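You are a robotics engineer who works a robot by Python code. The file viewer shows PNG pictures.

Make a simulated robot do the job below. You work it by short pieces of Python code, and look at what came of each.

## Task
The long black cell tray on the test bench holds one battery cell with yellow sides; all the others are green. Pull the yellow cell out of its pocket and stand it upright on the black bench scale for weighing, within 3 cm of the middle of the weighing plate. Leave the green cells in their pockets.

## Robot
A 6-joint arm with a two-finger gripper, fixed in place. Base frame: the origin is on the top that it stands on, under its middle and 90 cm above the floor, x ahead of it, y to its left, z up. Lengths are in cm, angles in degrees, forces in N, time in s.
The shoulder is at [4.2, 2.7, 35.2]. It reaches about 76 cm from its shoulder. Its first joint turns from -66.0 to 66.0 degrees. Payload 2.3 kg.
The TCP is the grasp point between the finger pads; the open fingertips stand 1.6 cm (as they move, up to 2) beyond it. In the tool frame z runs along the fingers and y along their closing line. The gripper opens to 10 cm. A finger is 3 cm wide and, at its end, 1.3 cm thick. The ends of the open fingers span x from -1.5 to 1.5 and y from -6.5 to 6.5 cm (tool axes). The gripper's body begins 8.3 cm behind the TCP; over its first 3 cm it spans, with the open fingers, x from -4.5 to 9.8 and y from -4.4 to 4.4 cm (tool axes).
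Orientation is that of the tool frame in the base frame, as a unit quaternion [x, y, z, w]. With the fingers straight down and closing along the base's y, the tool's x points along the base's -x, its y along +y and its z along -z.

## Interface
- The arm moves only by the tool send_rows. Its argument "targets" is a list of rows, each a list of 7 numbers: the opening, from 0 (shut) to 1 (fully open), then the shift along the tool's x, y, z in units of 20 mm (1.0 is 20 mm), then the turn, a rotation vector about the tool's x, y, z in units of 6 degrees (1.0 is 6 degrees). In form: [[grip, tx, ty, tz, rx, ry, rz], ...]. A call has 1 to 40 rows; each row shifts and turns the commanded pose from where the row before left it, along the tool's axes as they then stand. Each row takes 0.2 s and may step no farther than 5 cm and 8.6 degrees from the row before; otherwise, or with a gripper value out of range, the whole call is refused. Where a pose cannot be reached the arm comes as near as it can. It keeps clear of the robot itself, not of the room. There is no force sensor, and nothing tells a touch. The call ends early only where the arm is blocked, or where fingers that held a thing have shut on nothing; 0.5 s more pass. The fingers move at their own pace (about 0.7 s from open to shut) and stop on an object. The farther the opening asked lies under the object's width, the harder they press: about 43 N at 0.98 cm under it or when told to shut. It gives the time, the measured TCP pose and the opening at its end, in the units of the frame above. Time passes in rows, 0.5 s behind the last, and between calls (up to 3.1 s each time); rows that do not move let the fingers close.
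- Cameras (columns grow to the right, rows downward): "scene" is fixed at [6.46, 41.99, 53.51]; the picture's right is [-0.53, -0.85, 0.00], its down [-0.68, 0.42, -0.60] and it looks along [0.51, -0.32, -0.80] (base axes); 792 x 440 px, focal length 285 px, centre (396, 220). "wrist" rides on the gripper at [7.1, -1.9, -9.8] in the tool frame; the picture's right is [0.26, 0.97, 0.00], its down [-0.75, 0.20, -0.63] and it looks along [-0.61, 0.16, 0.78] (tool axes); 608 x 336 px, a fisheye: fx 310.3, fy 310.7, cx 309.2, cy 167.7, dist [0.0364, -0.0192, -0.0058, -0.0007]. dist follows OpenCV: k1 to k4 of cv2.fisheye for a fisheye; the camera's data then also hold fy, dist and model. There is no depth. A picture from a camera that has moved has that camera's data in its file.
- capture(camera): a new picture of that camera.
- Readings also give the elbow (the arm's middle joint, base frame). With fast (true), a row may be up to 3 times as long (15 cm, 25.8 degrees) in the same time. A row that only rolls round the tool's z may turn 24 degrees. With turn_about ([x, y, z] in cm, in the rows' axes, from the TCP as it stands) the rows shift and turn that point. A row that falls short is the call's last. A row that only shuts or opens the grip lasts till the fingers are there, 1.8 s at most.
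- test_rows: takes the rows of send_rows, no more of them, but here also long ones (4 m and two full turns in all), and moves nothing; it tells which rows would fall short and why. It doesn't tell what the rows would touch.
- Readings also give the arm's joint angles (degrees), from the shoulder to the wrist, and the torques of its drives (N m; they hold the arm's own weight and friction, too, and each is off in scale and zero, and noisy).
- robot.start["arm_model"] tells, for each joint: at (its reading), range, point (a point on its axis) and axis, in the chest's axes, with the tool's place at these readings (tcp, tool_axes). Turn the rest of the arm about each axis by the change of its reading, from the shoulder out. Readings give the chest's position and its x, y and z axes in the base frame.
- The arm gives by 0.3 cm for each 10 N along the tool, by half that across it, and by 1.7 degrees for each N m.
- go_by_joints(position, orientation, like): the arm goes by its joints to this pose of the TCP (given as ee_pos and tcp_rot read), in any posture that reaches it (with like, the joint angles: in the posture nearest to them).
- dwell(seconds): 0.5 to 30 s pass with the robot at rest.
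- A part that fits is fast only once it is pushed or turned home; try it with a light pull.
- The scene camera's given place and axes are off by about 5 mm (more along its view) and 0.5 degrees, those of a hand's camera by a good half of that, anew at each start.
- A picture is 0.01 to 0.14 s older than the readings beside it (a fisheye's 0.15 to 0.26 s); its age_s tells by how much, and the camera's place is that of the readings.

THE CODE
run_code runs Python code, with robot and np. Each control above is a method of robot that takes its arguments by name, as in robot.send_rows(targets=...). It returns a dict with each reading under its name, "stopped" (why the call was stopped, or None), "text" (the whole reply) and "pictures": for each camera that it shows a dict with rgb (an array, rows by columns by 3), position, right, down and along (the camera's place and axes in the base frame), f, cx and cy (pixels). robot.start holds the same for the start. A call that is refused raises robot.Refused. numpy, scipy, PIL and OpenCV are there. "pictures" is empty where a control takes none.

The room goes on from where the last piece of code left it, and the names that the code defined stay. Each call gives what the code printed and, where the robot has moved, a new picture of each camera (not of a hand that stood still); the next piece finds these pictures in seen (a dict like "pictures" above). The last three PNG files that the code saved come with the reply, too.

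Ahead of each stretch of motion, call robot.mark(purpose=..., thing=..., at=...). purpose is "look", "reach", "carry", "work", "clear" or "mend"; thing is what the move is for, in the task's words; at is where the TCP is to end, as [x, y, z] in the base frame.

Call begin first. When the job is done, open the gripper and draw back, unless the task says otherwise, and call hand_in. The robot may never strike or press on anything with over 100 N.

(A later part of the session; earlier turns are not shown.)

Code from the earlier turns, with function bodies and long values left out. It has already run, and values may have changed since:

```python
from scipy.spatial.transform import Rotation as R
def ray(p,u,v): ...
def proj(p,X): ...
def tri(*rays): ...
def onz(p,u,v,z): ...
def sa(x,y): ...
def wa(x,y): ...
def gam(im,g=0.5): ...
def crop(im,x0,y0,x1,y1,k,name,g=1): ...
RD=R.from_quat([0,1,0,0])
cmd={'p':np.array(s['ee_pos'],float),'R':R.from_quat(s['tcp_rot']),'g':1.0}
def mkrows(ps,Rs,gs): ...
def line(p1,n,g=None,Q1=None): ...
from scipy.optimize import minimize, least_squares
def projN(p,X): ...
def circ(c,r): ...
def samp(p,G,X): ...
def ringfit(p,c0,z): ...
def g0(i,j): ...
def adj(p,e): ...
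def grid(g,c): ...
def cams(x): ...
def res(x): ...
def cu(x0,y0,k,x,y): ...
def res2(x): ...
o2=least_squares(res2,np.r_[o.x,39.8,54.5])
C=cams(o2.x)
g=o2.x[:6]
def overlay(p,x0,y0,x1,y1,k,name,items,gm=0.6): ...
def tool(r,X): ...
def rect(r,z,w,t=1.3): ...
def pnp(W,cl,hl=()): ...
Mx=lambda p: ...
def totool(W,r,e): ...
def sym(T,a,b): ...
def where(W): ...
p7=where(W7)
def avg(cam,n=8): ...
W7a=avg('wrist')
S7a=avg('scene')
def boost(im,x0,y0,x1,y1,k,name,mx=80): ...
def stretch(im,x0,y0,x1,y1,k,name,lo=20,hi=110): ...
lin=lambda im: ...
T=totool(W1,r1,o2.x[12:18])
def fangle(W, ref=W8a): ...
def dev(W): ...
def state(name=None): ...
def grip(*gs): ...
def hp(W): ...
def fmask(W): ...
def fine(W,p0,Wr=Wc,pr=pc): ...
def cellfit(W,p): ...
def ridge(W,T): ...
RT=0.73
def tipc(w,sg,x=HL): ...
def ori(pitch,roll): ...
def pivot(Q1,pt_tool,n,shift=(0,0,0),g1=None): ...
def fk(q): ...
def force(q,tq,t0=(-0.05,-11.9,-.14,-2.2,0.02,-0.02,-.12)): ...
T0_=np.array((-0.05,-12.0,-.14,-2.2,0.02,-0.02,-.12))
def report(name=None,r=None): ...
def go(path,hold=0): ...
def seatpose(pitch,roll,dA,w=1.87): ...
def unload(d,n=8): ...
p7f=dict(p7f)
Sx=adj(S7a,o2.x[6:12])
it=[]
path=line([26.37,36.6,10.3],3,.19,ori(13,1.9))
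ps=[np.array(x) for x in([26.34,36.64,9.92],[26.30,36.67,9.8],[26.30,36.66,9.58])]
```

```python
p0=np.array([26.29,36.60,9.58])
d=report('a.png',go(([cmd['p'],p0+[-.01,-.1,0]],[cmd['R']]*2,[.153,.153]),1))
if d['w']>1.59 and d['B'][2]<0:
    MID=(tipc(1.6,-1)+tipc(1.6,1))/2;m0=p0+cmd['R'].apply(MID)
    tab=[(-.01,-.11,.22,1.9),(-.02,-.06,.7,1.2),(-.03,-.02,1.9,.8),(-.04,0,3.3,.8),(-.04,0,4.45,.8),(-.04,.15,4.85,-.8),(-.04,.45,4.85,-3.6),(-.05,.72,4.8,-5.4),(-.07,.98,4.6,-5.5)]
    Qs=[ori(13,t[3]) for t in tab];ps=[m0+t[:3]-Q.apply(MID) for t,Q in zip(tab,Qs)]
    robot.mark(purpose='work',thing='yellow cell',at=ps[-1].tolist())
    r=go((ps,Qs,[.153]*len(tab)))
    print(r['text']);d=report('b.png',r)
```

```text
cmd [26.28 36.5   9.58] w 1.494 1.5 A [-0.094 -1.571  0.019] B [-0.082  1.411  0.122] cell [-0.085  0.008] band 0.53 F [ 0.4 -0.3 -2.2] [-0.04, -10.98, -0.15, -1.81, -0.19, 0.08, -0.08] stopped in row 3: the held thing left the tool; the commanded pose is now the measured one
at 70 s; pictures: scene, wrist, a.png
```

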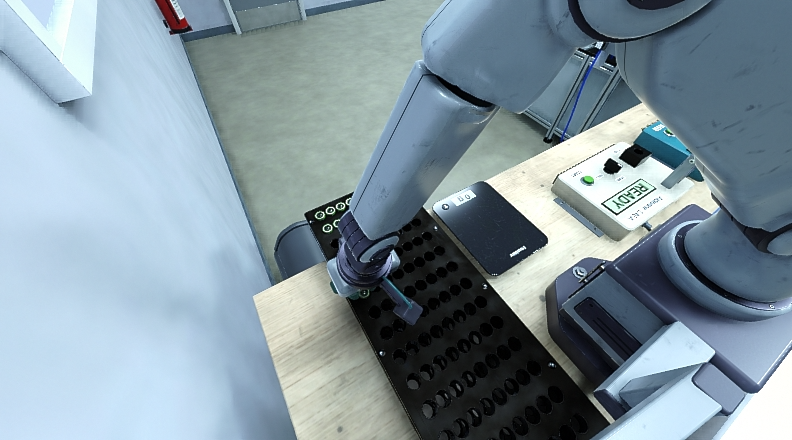

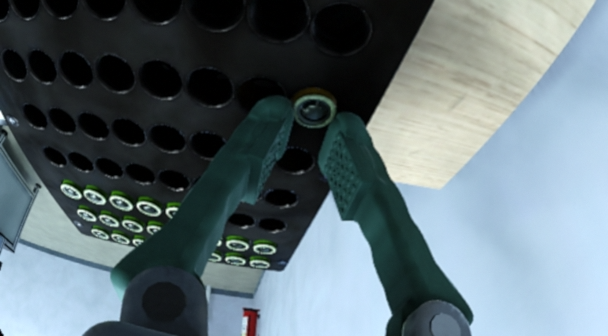

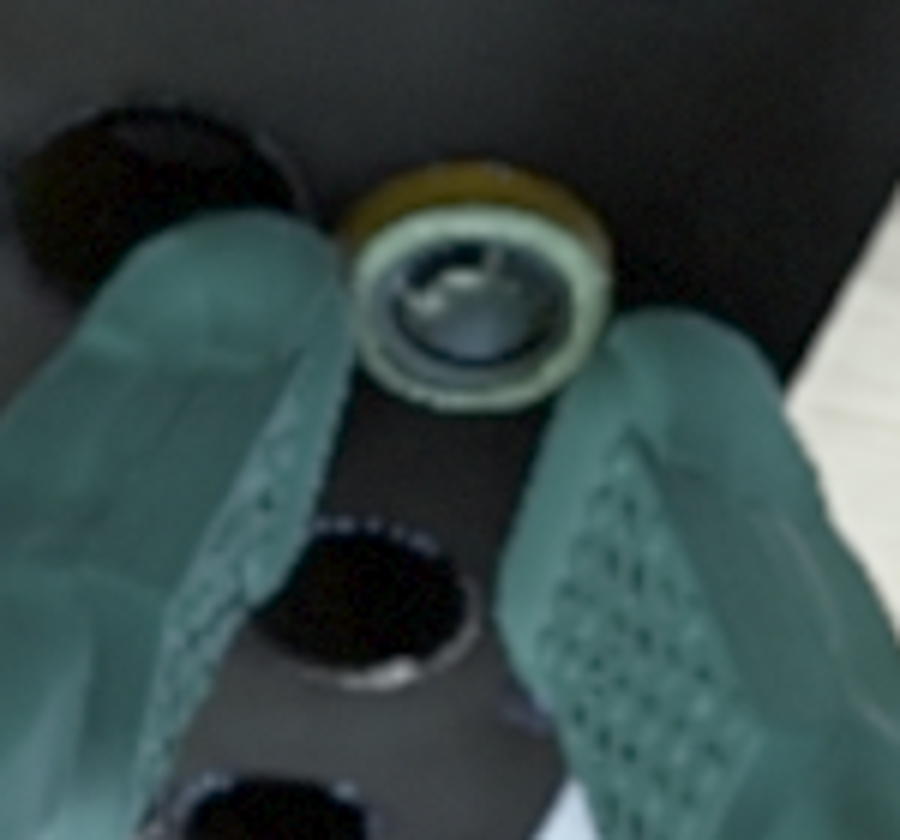

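```python
cmd['p']=np.array([26.28,36.52,9.88])
robot.mark(purpose='mend',thing='yellow cell',at=[26.25,36.65,9.8])
d=report('a.png',go(line(cmd['p']+[-.08,.13,0],2,.188),1))
```

```text
cmd [26.2  36.65  9.88] w 1.89 1.9 A [-0.168 -1.714 -0.06 ] B [-0.15   1.664  0.052] cell [-0.093  0.006] band 0.49 F [ 0.5 -0.  -0.6] [0.14, -11.98, -0.2, -2.06, -0.08, -0.04, -0.1] None
at 71 s; pictures: scene, wrist, a.png
```

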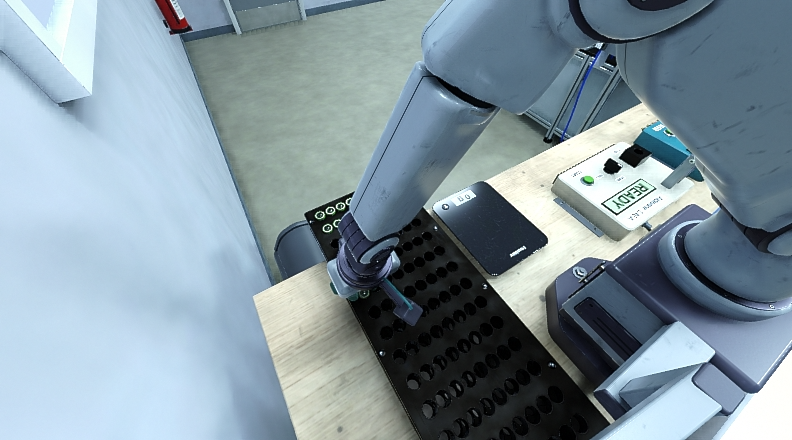

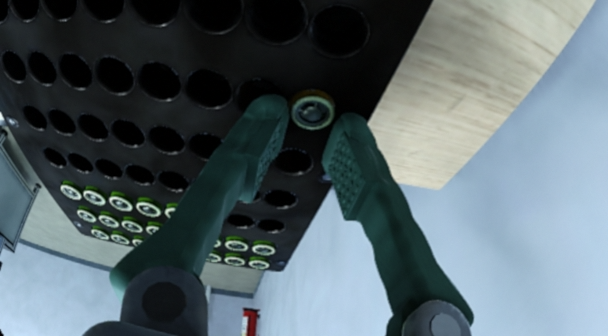

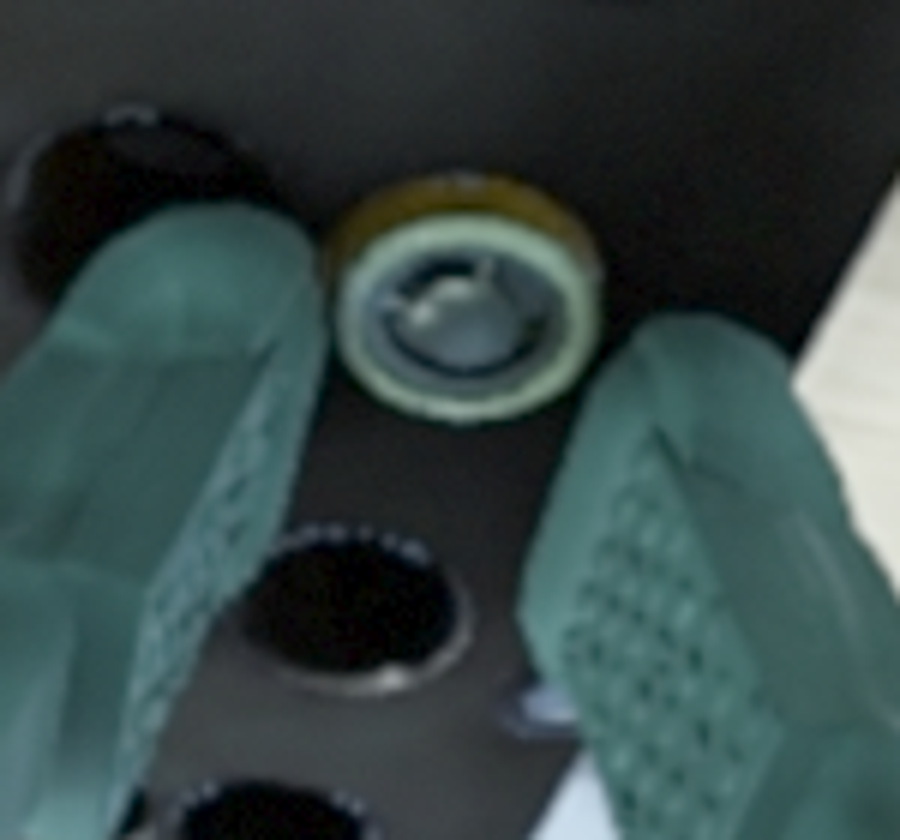

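```python
d=report(r=go(pivot(ori(13,1.3),tipc(1.88,-1),2,(-.07,.14,0)),1));PF=cmd['p'].copy();DF=d
d=report('a.png',go(line(cmd['p']+[0,np.clip(d['cell'][1]-1.6-d['A'][1],-.05,.08),-.26],2),1))
```

```text
cmd [26.13 36.8   9.86] w 1.93 1.95 A [-0.167 -1.516 -0.032] B [-0.149  1.903  0.049] cell [-0.101  0.063] band 0.51 F [ 0.8  3.8 -3.2] [-0.55, -11.93, -0.16, -3.25, 0.2, -0.92, -0.11] None
cmd [26.13 36.78  9.6 ] w 1.898 1.89 A [-0.187 -1.501 -0.044] B [-0.175  1.886  0.032] cell [-0.105  0.069] band 0.54 F [-0.9  4.  -9.2] [-1.26, -9.21, -0.15, -2.1, 0.41, -0.89, -0.06] None
at 73 s; pictures: scene, wrist, a.png
```

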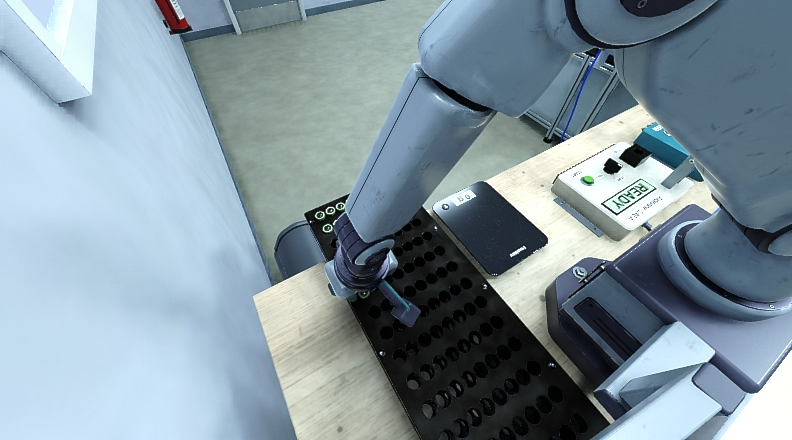

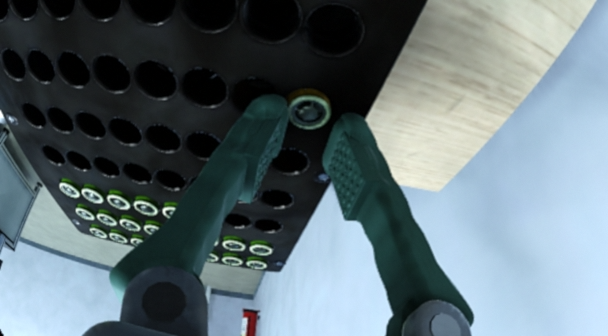

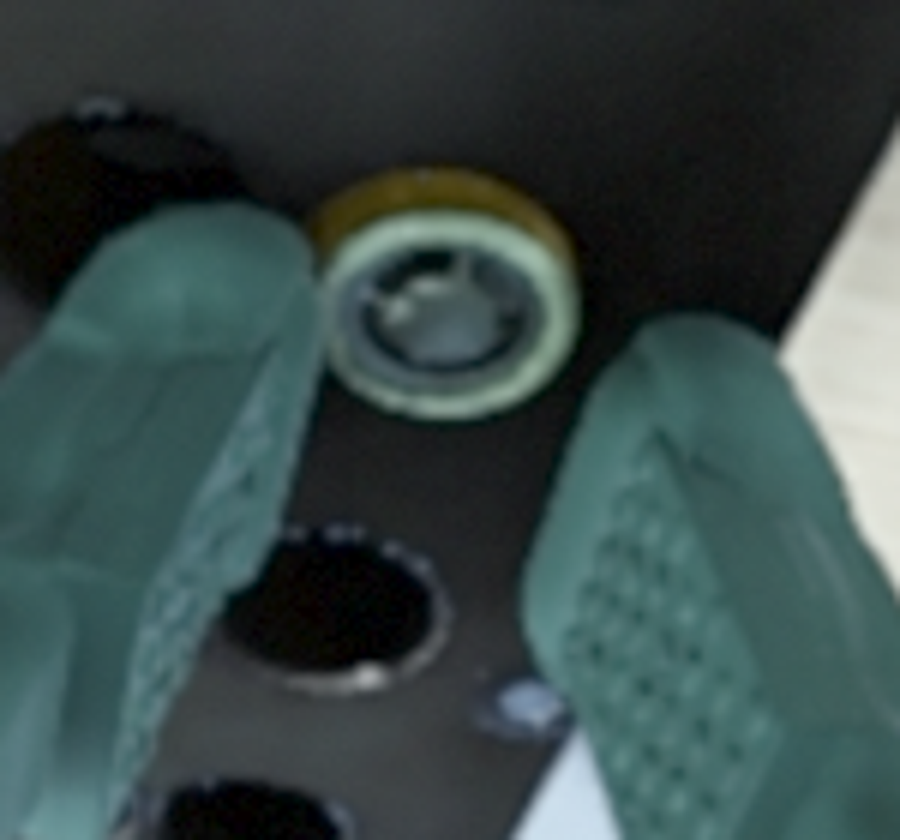

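```python
p0=cmd['p'].copy();Q=ori(13,1.9)
ps=[p0+x for x in np.array([[0,-.15,.2],[-.02,-.35,.16],[-.03,-.52,.1],[-.03,-.66,.08]])]
d=report('a.png',go((ps,[cmd['R'],Q,Q,Q],[.188]*4),1))
```

```text
cmd [26.1  36.12  9.68] w 1.934 1.89 A [-0.295 -1.981 -0.162] B [-0.287  1.441 -0.043] cell [-0.063 -0.12 ] band 0.48 F [ 1.6 -2.6 -4.1] [1.12, -9.8, -0.16, -1.06, -0.08, 0.66, -0.14] None
at 74 s; pictures: scene, wrist, a.png
```

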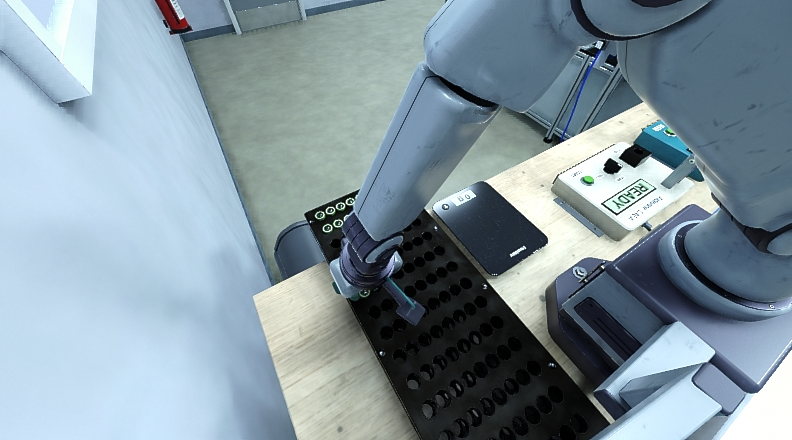

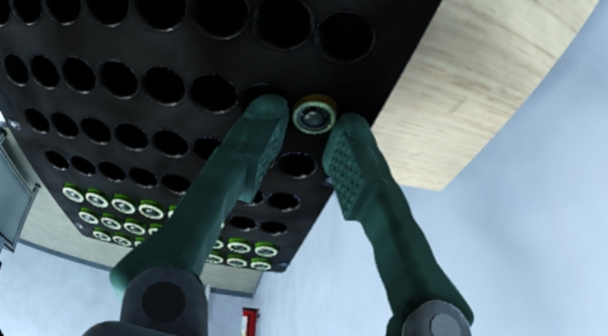

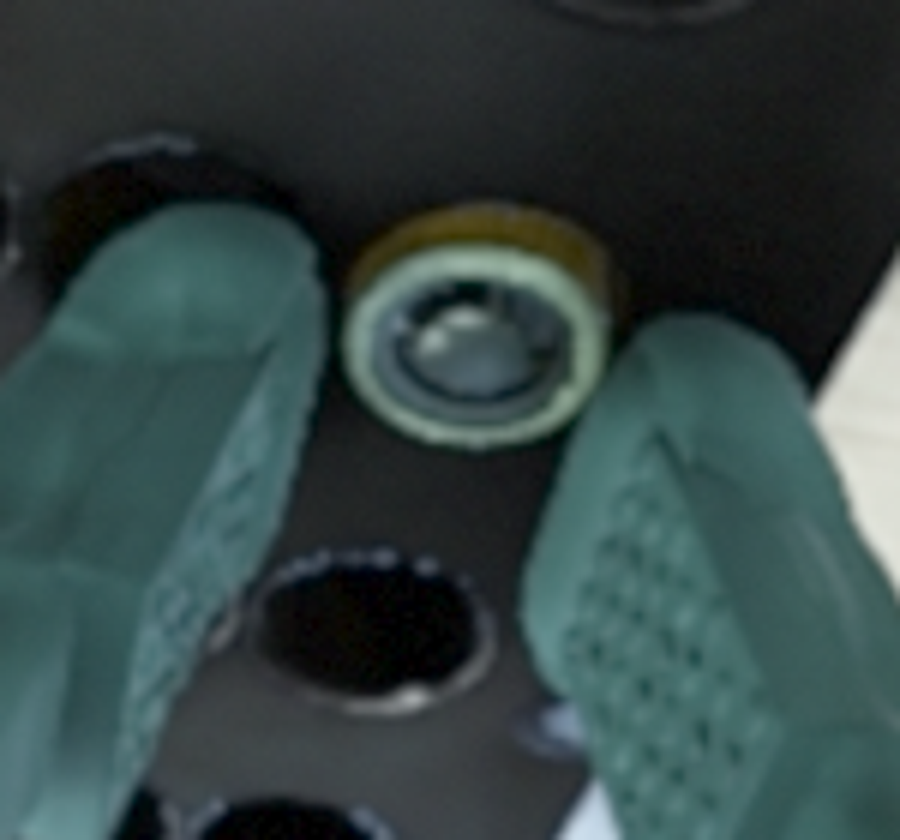

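```python
path=pivot(ori(13,1.55),tipc(1.88,1),1,(0,0,-.1));e_=path[0][-1]
path=(path[0]+[e_,e_,e_+[0,.16,0]],path[1]*4,[.188,.188,.153,.153])
d=report('a.png',go(path,1))
MID=(tipc(1.6,-1)+tipc(1.6,1))/2
def highjam(x,y,z0):
    m0=np.array([x,y,z0])+cmd['R'].apply(MID)
    tab=[(0,-.09,.22,1.55),(0,-.04,.7,1.55),(0,0,1.9,1.4),(0,0,3.3,1.4),(0,0,4.45,1.4),(0,.15,4.85,-.2),(0,.45,4.85,-3.0),(-.01,.72,4.8,-4.8),(-.03,.98,4.6,-4.9)]
    Qs=[ori(13,t[3]) for t in tab];ps=[m0+t[:3]-Q.apply(MID) for t,Q in zip(tab,Qs)]
    robot.mark(purpose='work',thing='yellow cell',at=ps[-1].tolist())
    r=go((ps,Qs,[cmd['g']]*len(tab)));print(r['text']);return r
if d['w']>1.59 and d['B'][2]<0 and not d['r']['stopped']:
    r=highjam(26.12,36.44,cmd['p'][2])
    W=avg('wrist',2);crop(W['rgb'],235,20,385,200,6,'b.png',0.6);print(force(r['joint angles'],r['joint torques'],T0_))
```

```text
cmd [26.1  36.29  9.59] w 1.672 1.78 A [-0.199 -1.771 -0.168] B [-0.191  1.389 -0.052] cell [-0.013 -0.133] band 0.56 F [-0.8 -2.2 -3.7] [-0.04, -9.4, -0.15, -0.85, 0.0, 0.6, -0.14] None
clock: 76.8
ee_pos: [26.1, 36.47, 14.56]
tcp_rot: [0.0, 0.993, 0.002, 0.115]
width: 1.55
joint angles: [-59.7, 43.9, 0.0, 105.2, -26.1, 26.4, 82.8]
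joint torques: [0.0, -10.87, -0.11, -2.7, -0.26, 0.06, -0.06]
elbow: [13.98, 23.6, 54.67]
joints allow a turn about the tool's z of: [90.0, -250.0]
chest position: [-0.13, -0.1, 35.22]
chest axes: [[1.0, 0.0, 0.0], [0.0, 1.0, 0.0], [0.0, 0.0, 1.0]]
stopped in row 7: the held thing left the tool; the commanded pose is now the measured one
(array([ 1.3,  0.1, -1.1]), array([-0.39,  0.86,  0.03, -0.38, -0.18,  0.13,  0.06]))
at 77 s; pictures: scene, wrist, a.png, b.png
```

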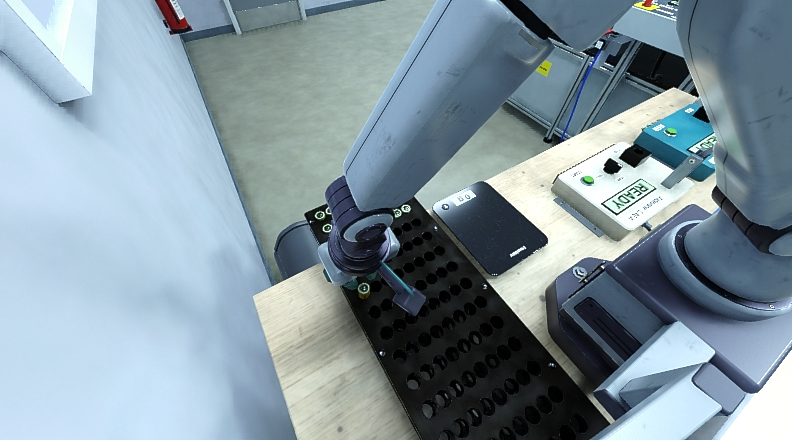

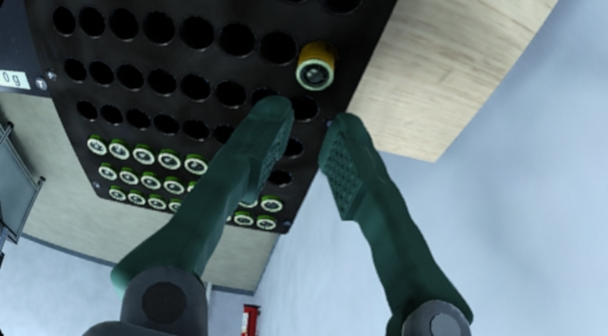

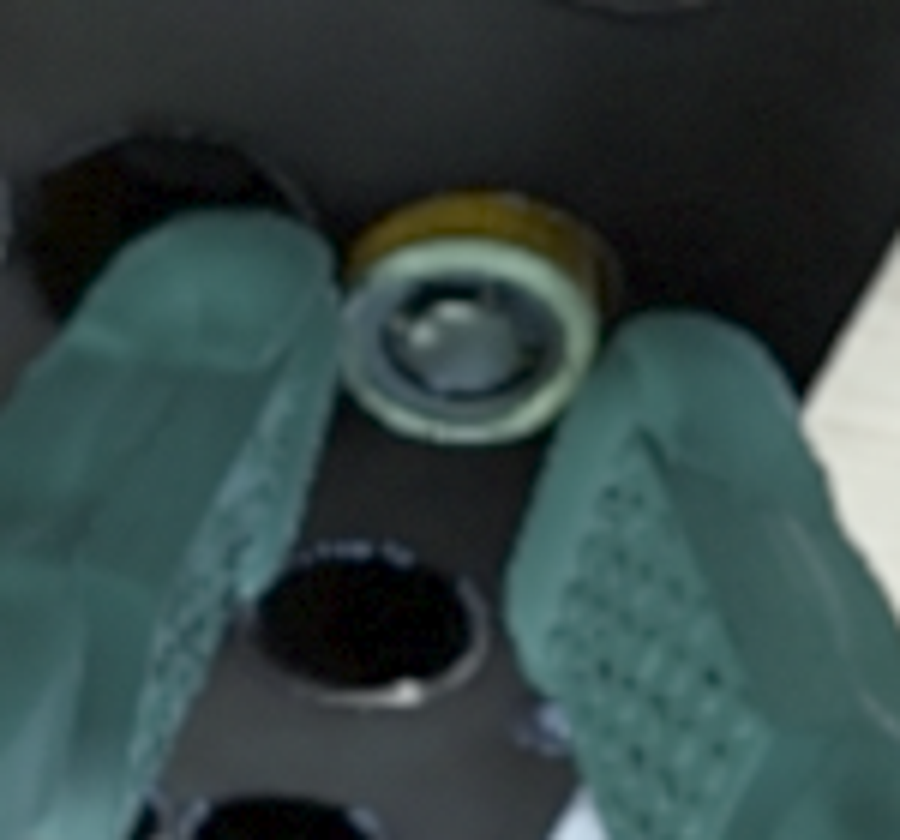

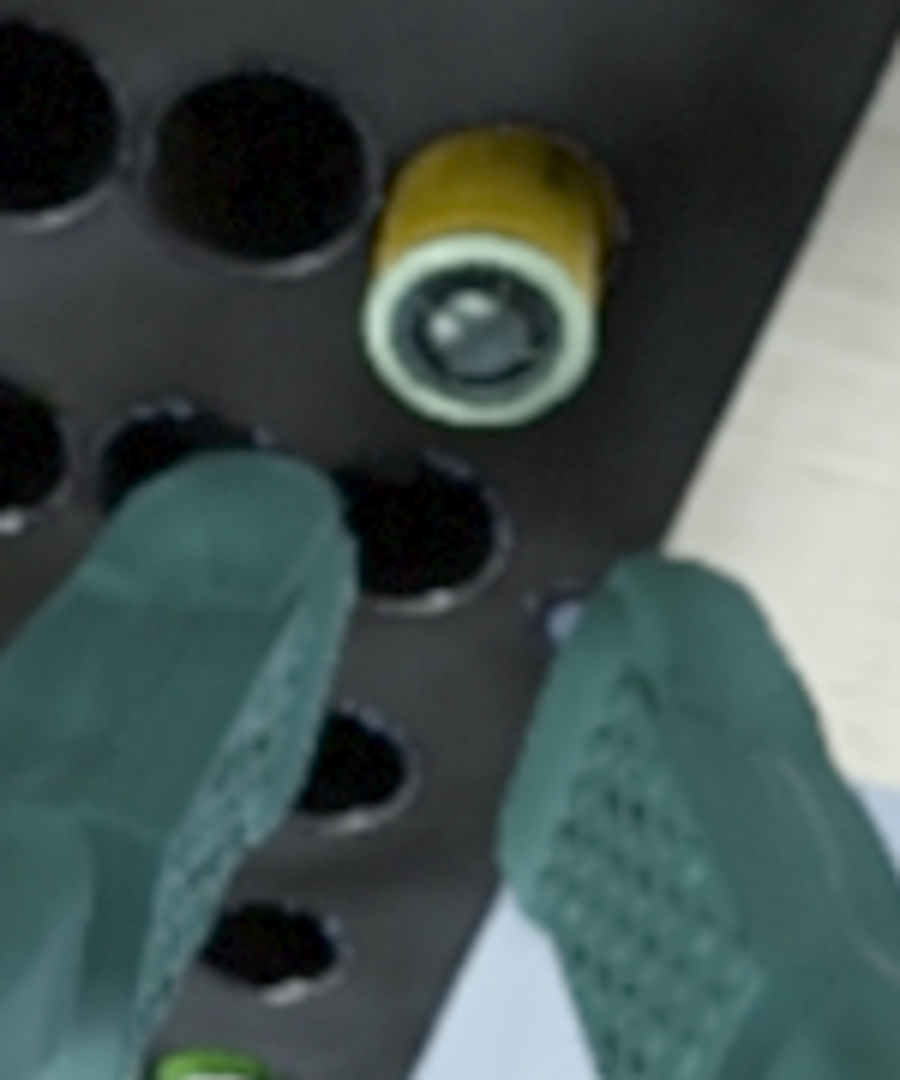

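```python
r=robot.dwell(seconds=.5);print(r['ee_pos'],r['tcp_rot'])
def campose(W):
    p=adj(W,o2.x[12:18]);p['position']=p['position']+[-.12,.1,-.1]
    for _ in range(3): p,t=fine(W,p)
    Q=Mx(p)@Mx(T).T;return p,p['position']-Q@T['position'],Q
def ring3(p,X0):
    G=np.sqrt(p['rgb'].astype(float).mean(2)+1)
    f=lambda X:-samp(p,G,circ(X,.835)).mean()
    o_,dv=p['position'],(X0-p['position'])/np.linalg.norm(X0-p['position'])
    best=min((X0+dv*a+[b,c,0] for a in np.arange(-1,1.01,.25) for b in np.arange(-.3,.31,.1) for c in np.arange(-.3,.31,.1)),key=f)
    return minimize(f,best,method='Nelder-Mead',options=dict(xatol=1e-3,fatol=1e-5,initial_simplex=best+np.r_[np.zeros((1,3)),np.eye(3)*.05])).x
W=avg('wrist',3);p,o_,Q=campose(W);Sx=adj(avg('scene',3),o2.x[6:12])
X=ring3(p,onz(p,315,74,9.6));print('by size',X.round(2),'tool',o_.round(2),(R.from_matrix(Q)*RD.inv()).as_rotvec(degrees=True).round(2))
q,_m=ringfit(Sx,X[:2],X[2]);X2,er=tri(ray(p,*projN(p,X)[0]),ray(Sx,*projN(Sx,[*q,X[2]])[0]));print('stereo',X2.round(2),er)
overlay(p,275,25,355,105,10,'a.png',[(circ(X2,.915),(255,0,0)),(circ([25.605,36.53,7.86],1.0),(0,255,255))])
crop(Sx['rgb'],340,265,390,310,20,'b.png',0.6)
```

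```text
[26.09, 36.48, 14.56] [0.0, 0.993, 0.002, 0.115]
by size [25.62 36.34  9.53] tool [25.83 36.38 14.45] [ -0.23 -13.03  -0.14]
stereo [25.79 36.4   9.24] [0.038007282593512395, 0.03800728259350371]
at 77 s; pictures: scene, wrist, a.png, b.png
```

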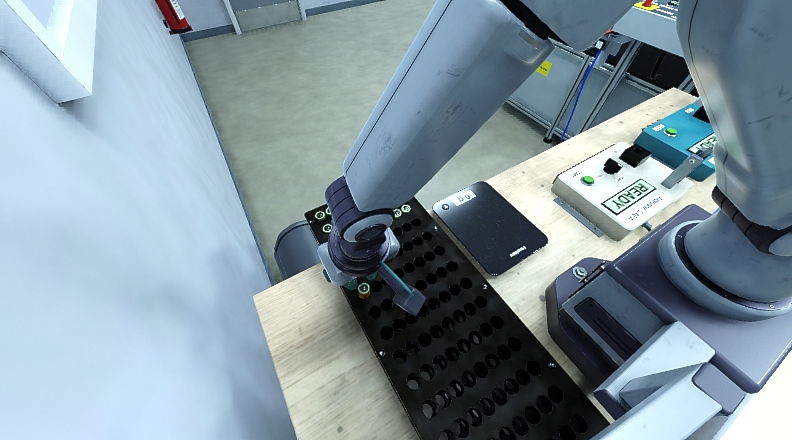

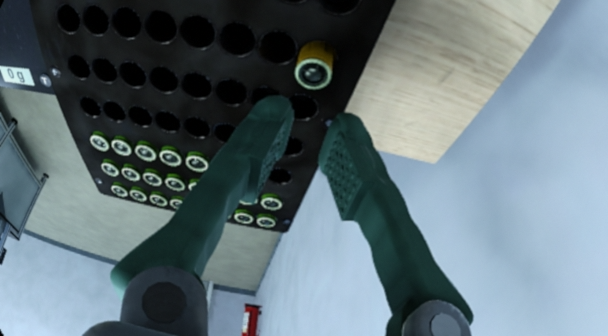

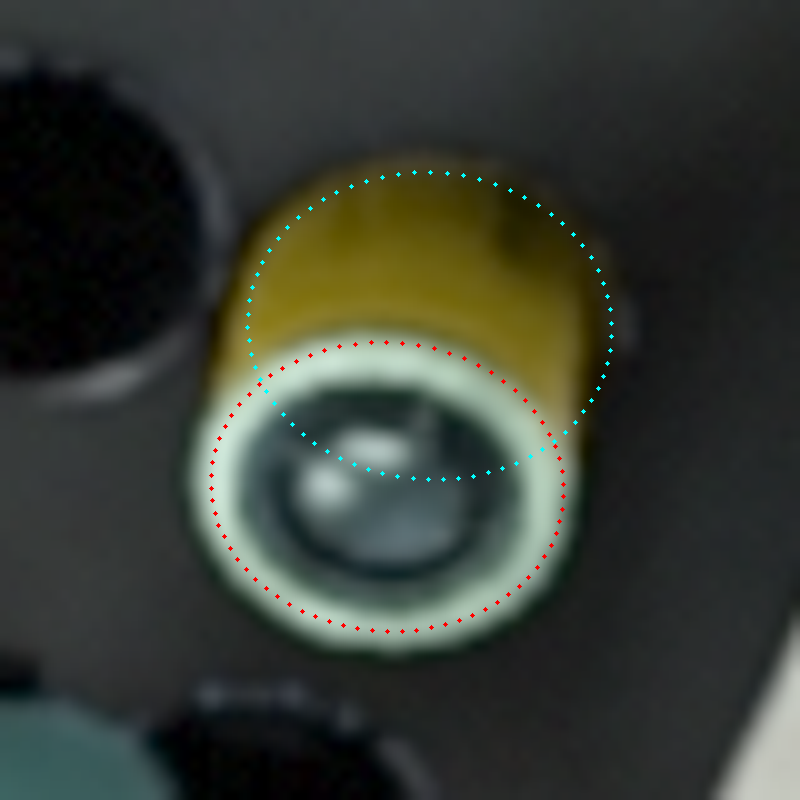

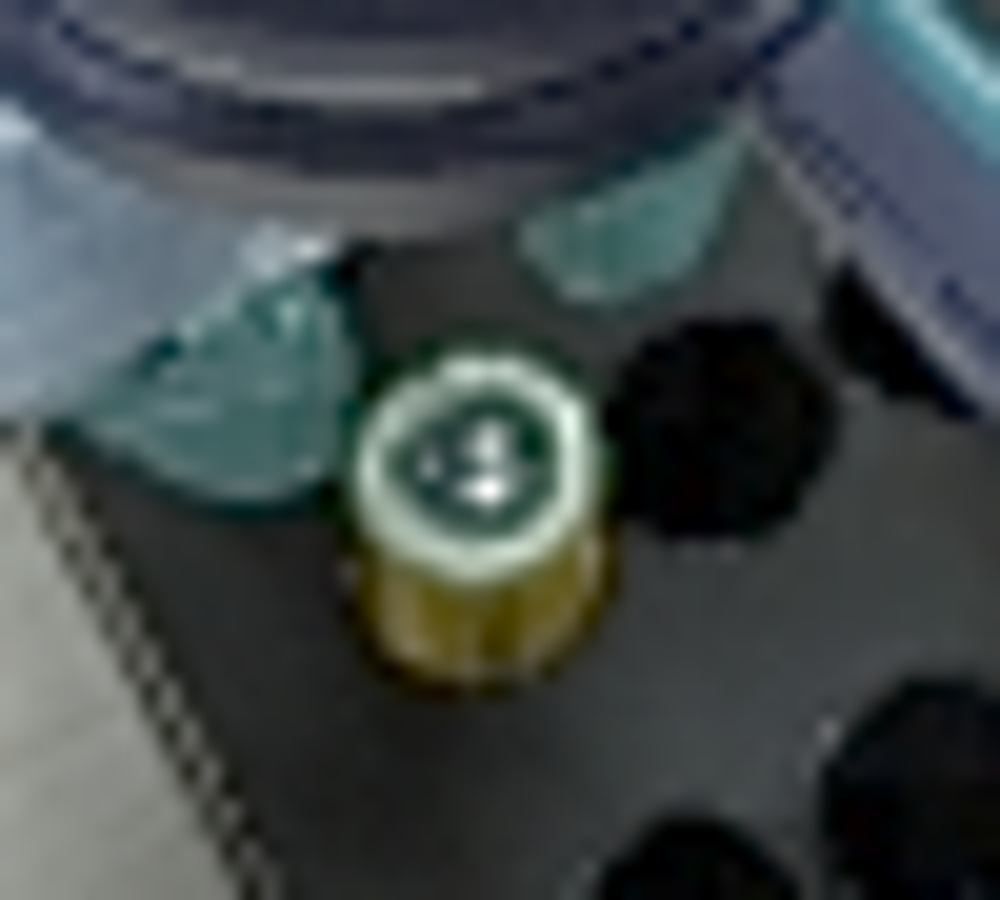

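```python
cmd.update(p=np.array(r['ee_pos']),R=R.from_quat(r['tcp_rot']))
tgt=np.array([25.86,36.47,9.98])
robot.mark(purpose='reach',thing='yellow cell',at=tgt.tolist())
pa1=line([tgt[0],tgt[1],12.3],4,.29,RD)
zs=[14.35,13.9,13.2,12.4,11.6,10.9,10.35,tgt[2]]
ps=[np.r_[(pa1[0][min(i,3)])[:2],z] for i,z in enumerate(zs)]
r=go((ps,pa1[1]+[RD]*4,[.29]*8),1);print(r['text'])
W=avg('wrist',3);p,o_,Q=campose(W);X=ring3(p,np.array([25.68,36.36,9.42]))
print('cell',X.round(2),'tool',o_.round(2),'tips',[(o_+Q@tipc(2.9,sg,-.11)-[0,0,RT]).round(2) for sg in(-1,1)])
crop(W['rgb'],230,70,390,210,7,'a.png',0.6)
```

```text
clock: 79.2
ee_pos: [26.04, 36.43, 10.01]
tcp_rot: [0.0, 1.0, -0.002, 0.001]
width: 2.89
joint angles: [-54.8, 53.0, 0.0, 96.7, -0.5, 30.3, 55.2]
joint torques: [0.13, -12.3, -0.16, -2.05, -0.01, -0.07, -0.1]
elbow: [17.5, 24.8, 50.94]
joints allow a turn about the tool's z of: [110.0, -220.0]
chest position: [-0.13, -0.1, 35.22]
chest axes: [[1.0, 0.0, 0.0], [0.0, 1.0, 0.0], [0.0, 0.0, 1.0]]
cell [25.66 36.34  9.51] tool [25.53 36.38 10.11] tips [array([25.64, 34.18,  8.21]), array([25.64, 38.57,  8.17])]
at 79 s; pictures: scene, wrist, a.png
```

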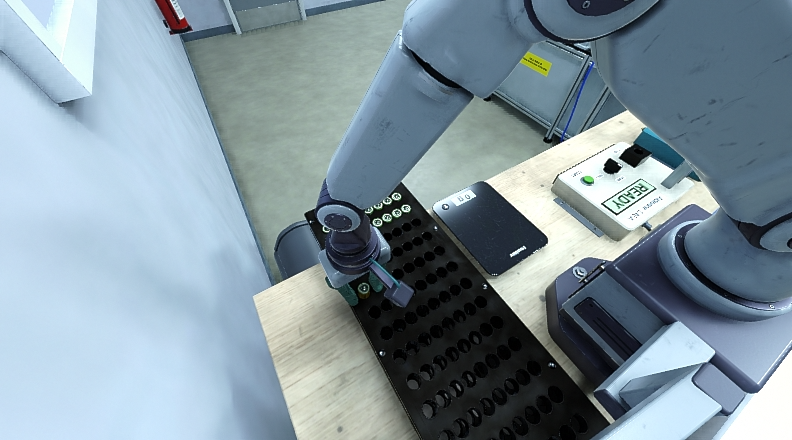

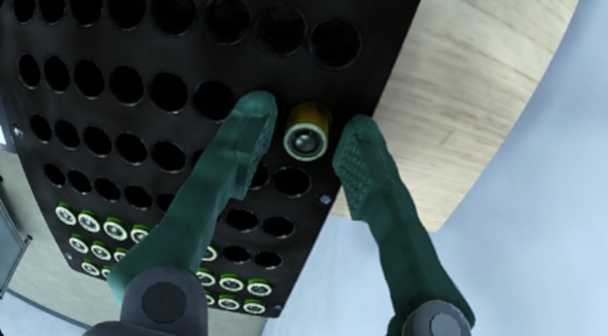

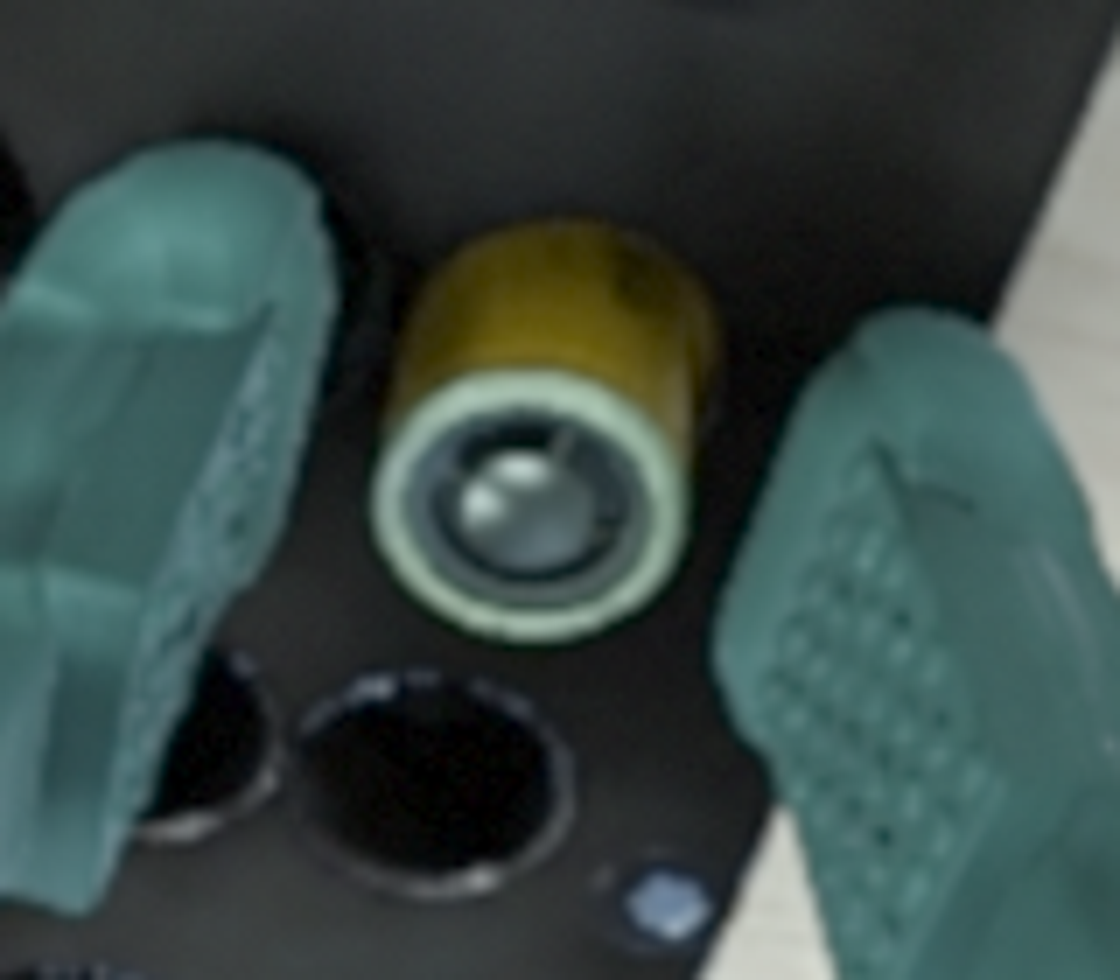

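```python
e_=cmd['p']+[0,-.03,-.22]
robot.mark(purpose='reach',thing='yellow cell',at=e_.tolist())
r=go(([e_]*4,[RD]*4,[.235,.235,.235,.135]),1);print(r['text'])
W=avg('wrist',3);p,o_,Q=campose(W);X=ring3(p,np.array([25.68,36.36,9.42]))
print('cell',X.round(2),'tool',o_.round(2),'tips',[(o_+Q@tipc(1.8,sg,-.11)).round(2) for sg in(-1,1)],'cell in tool',(Q.T@(X-o_)).round(2))
crop(W['rgb'],230,70,390,210,7,'a.png',0.6)
# the scale's top, from the scene picture
sc=lambda x,y:cu(420,170,9,x,y)
def isect(a,b,c,d_):
    h=lambda p_:np.r_[p_,1];v=np.cross(np.cross(h(a),h(b)),np.cross(h(c),h(d_)));return v[:2]/v[2]
E=[(sc(150,288),sc(515,108)),(sc(615,118),sc(1130,590)),(sc(1130,680),sc(720,945)),(sc(620,930),sc(125,375))]
cs=[isect(*E[i],*E[(i+1)%4]) for i in range(4)]
for z in(1,1.5,2,2.5,3):
    P4=np.array([onz(C['S0'],*c_,z) for c_ in cs]);print(z,P4[:,:2].round(1).tolist(),P4.mean(0).round(1))
```

```text
clock: 80.5
ee_pos: [25.91, 36.62, 9.67]
tcp_rot: [0.0, 1.0, -0.001, 0.001]
width: 1.85
joint angles: [-54.8, 53.3, 0.0, 96.9, -0.4, 29.8, 55.1]
joint torques: [0.38, -11.15, -0.18, -1.38, -0.06, 0.36, -0.09]
elbow: [17.44, 24.72, 50.71]
joints allow a turn about the tool's z of: [110.0, -220.0]
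chest position: [-0.13, -0.1, 35.22]
chest axes: [[1.0, 0.0, 0.0], [0.0, 1.0, 0.0], [0.0, 0.0, 1.0]]
cell [25.7  36.31  9.43] tool [25.49 36.34  9.71] tips [array([25.6 , 34.69,  8.61]), array([25.6 , 37.98,  8.6 ])] cell in tool [-0.21 -0.03  0.28]
1 [[39.7, -5.1], [17.3, -4.8], [17.4, 12.2], [39.8, 12.3]] [28.5  3.6  1. ]
1.5 [[39.4, -4.7], [17.2, -4.4], [17.3, 12.5], [39.5, 12.6]] [28.3  4.   1.5]
2 [[39.1, -4.3], [17.1, -3.9], [17.2, 12.8], [39.1, 12.9]] [28.1  4.4  2. ]
2.5 [[38.8, -3.8], [17.0, -3.5], [17.1, 13.1], [38.8, 13.1]] [27.9  4.7  2.5]
3 [[38.5, -3.4], [16.9, -3.0], [16.9, 13.4], [38.5, 13.4]] [27.7  5.1  3. ]
at 81 s; pictures: scene, wrist, a.png
```

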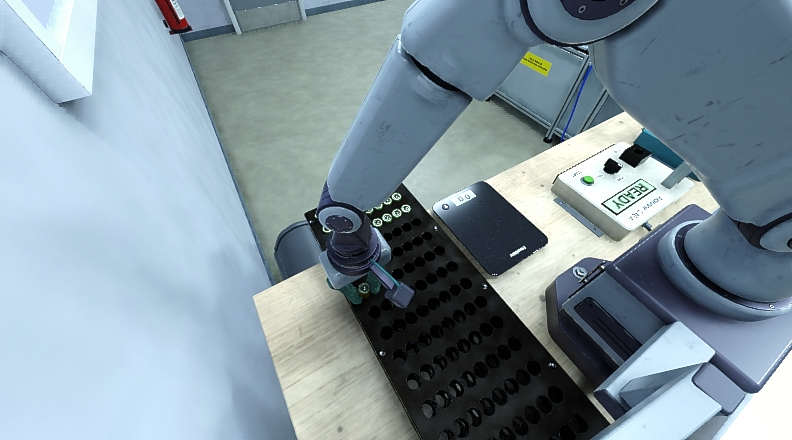

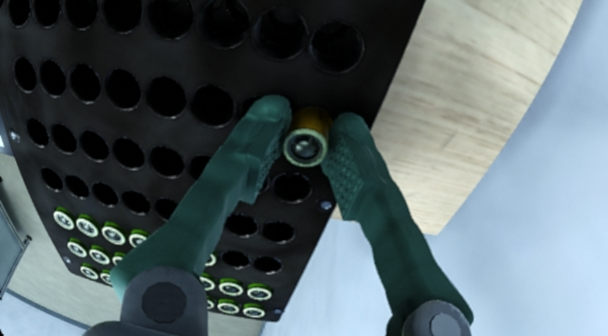

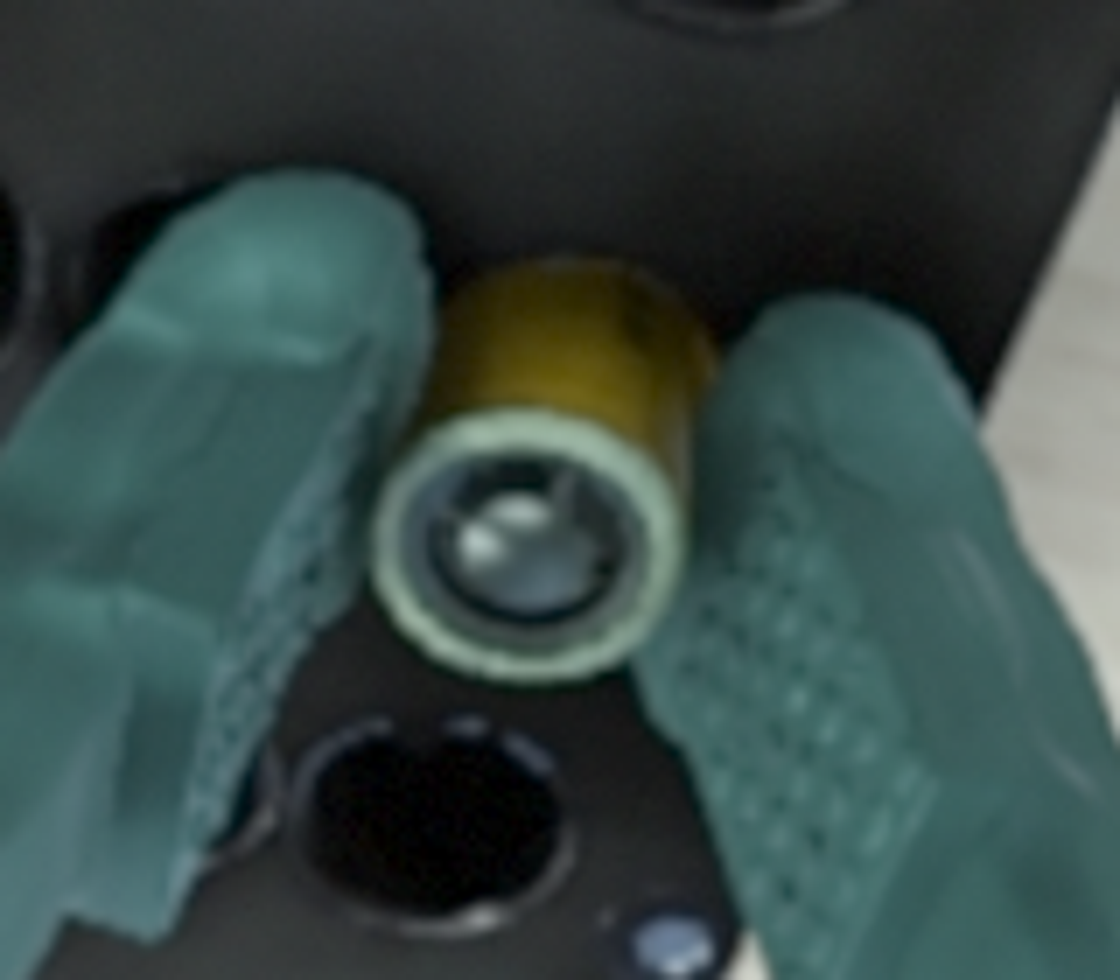

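```python
p0=cmd['p'].copy()
ds=np.array([[0,.04,.2],[0,.1,.6],[-.02,.16,1.3],[-.04,.18,2.2],[-.05,.18,3.2],[-.05,.18,4.2],[-.05,.18,5.2],[-.05,.18,6.2],[-.05,.18,6.9],[-.05,.18,7.2]])
robot.mark(purpose='work',thing='yellow cell',at=(p0+ds[-1]).tolist())
r=go(([p0+x for x in ds],[RD]*10,[.135]*10));print(r['text'])
W=avg('wrist',3);Tw=dict(T);Tw['rgb']=W['rgb'];X=ring3(Tw,np.array([-.2,-.03,.28]));print(X.round(2))
overlay(Tw,250,40,370,190,7,'a.png',[(circ(X,.915),(255,0,0)),(circ(X+[0,0,6.5],.915),(0,255,255))])
```

```text
clock: 83.0
ee_pos: [25.97, 36.73, 16.97]
tcp_rot: [0.0, 1.0, -0.002, 0.001]
width: 1.8
joint angles: [-54.9, 43.3, 0.0, 96.3, -0.4, 40.5, 55.2]
joint torques: [0.22, -12.65, -0.12, -2.56, 0.01, 0.03, -0.1]
elbow: [15.58, 22.37, 54.86]
joints allow a turn about the tool's z of: [110.0, -220.0]
chest position: [-0.13, -0.1, 35.22]
chest axes: [[1.0, 0.0, 0.0], [0.0, 1.0, 0.0], [0.0, 0.0, 1.0]]
[-0.21  0.03  0.33]
at 83 s; pictures: scene, wrist, a.png
```

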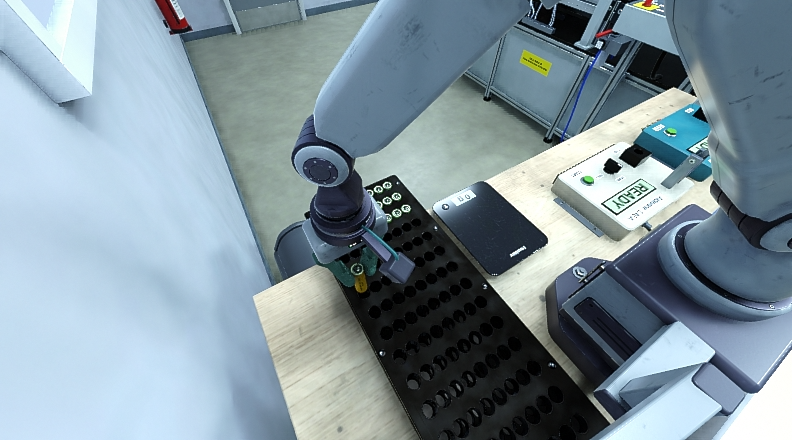

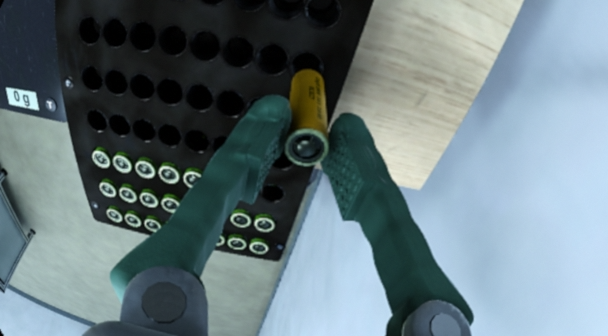

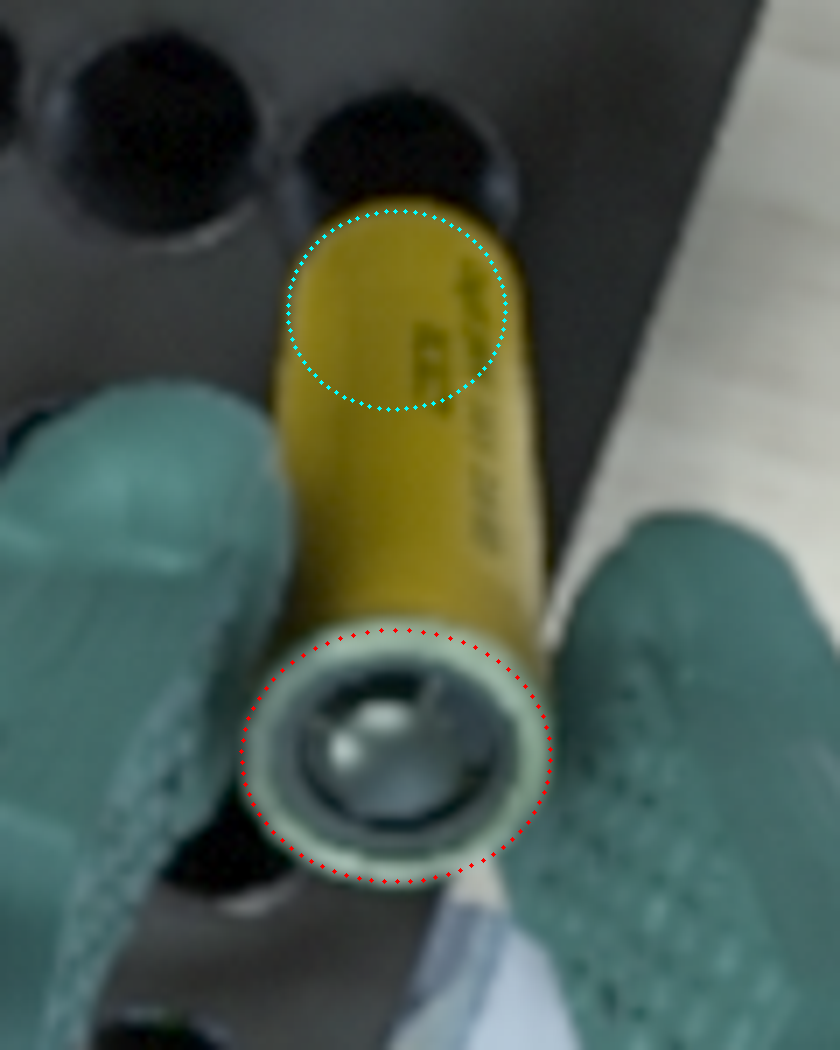

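```python
WL=W;pL,oL,QL=campose(WL);print('offset',(cmd['p']-oL).round(2))
print('button',tri(ray(C['S0'],*sc(230,332)),ray(pL,50.5,104.5)))
p0=cmd['p'].copy();tgt=np.array([27.7,4.4,11.5]);n=16
u=np.arange(1,n+1)/n;sm=lambda a:np.clip(a,0,1)**2*(3-2*np.clip(a,0,1))
ps=[np.r_[(p0+(tgt-p0)*sm(a/.92))[:2],p0[2]+.8*sm(a/.25)+(tgt[2]-p0[2]-.8)*sm((a-.58)/.42)] for a in u]
path=(ps,[RD]*n,[.135]*n);t=robot.test_rows(targets=mkrows(*path))['text'];print(t,np.round(ps,1).tolist())
if 'every row' in t:
    robot.mark(purpose='carry',thing='yellow cell',at=[27.7,4.4,8.8])
    r=go(path,1);print(r['text'])
    WH=avg('wrist',3);SH=avg('scene',3);Tw['rgb']=WH['rgb'];X=ring3(Tw,X);print(X.round(2))
    overlay(Tw,200,20,420,240,5,'a.png',[(circ(X,.915),(255,0,0)),(circ(X+[0,0,6.5],.915),(0,255,255))])
    crop(SH['rgb'],420,170,560,285,9,'b.png',0.7)
    crop(WL['rgb'],0,70,80,125,12,'c.png',0.7)
```

```text
offset [0.21 0.05 0.07]
button (array([37.05960446,  9.39536737,  1.57074872]), [0.0012759108558704287, 0.0012759108558786111])
every row is in reach [[25.8, 36.2, 17.1], [25.9, 35.0, 17.4], [26.0, 33.2, 17.6], [26.2, 30.8, 17.8], [26.3, 28.0, 17.8], [26.5, 24.9, 17.8], [26.7, 21.7, 17.8], [26.9, 18.4, 17.8], [27.1, 15.2, 17.8], [27.2, 12.2, 17.6], [27.4, 9.5, 16.7], [27.5, 7.3, 15.5], [27.6, 5.6, 14.1], [27.7, 4.6, 12.8], [27.7, 4.4, 11.9], [27.7, 4.4, 11.5]]
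clock: 86.5
ee_pos: [27.66, 4.57, 11.37]
tcp_rot: [0.0, 1.0, 0.001, 0.001]
width: 1.8
joint angles: [-9.4, 38.0, 0.0, 141.8, -5.6, 0.1, 15.0]
joint torques: [0.14, -8.29, -0.17, -0.42, 0.03, -0.06, -0.1]
elbow: [25.1, 4.17, 57.26]
joints allow a turn about the tool's z of: [320.0, -340.0]
chest position: [-0.13, -0.1, 35.22]
chest axes: [[1.0, 0.0, 0.0], [0.0, 1.0, 0.0], [0.0, 0.0, 1.0]]
[-0.18  0.02  0.3 ]
at 87 s; pictures: scene, wrist, a.png, b.png, c.png
```

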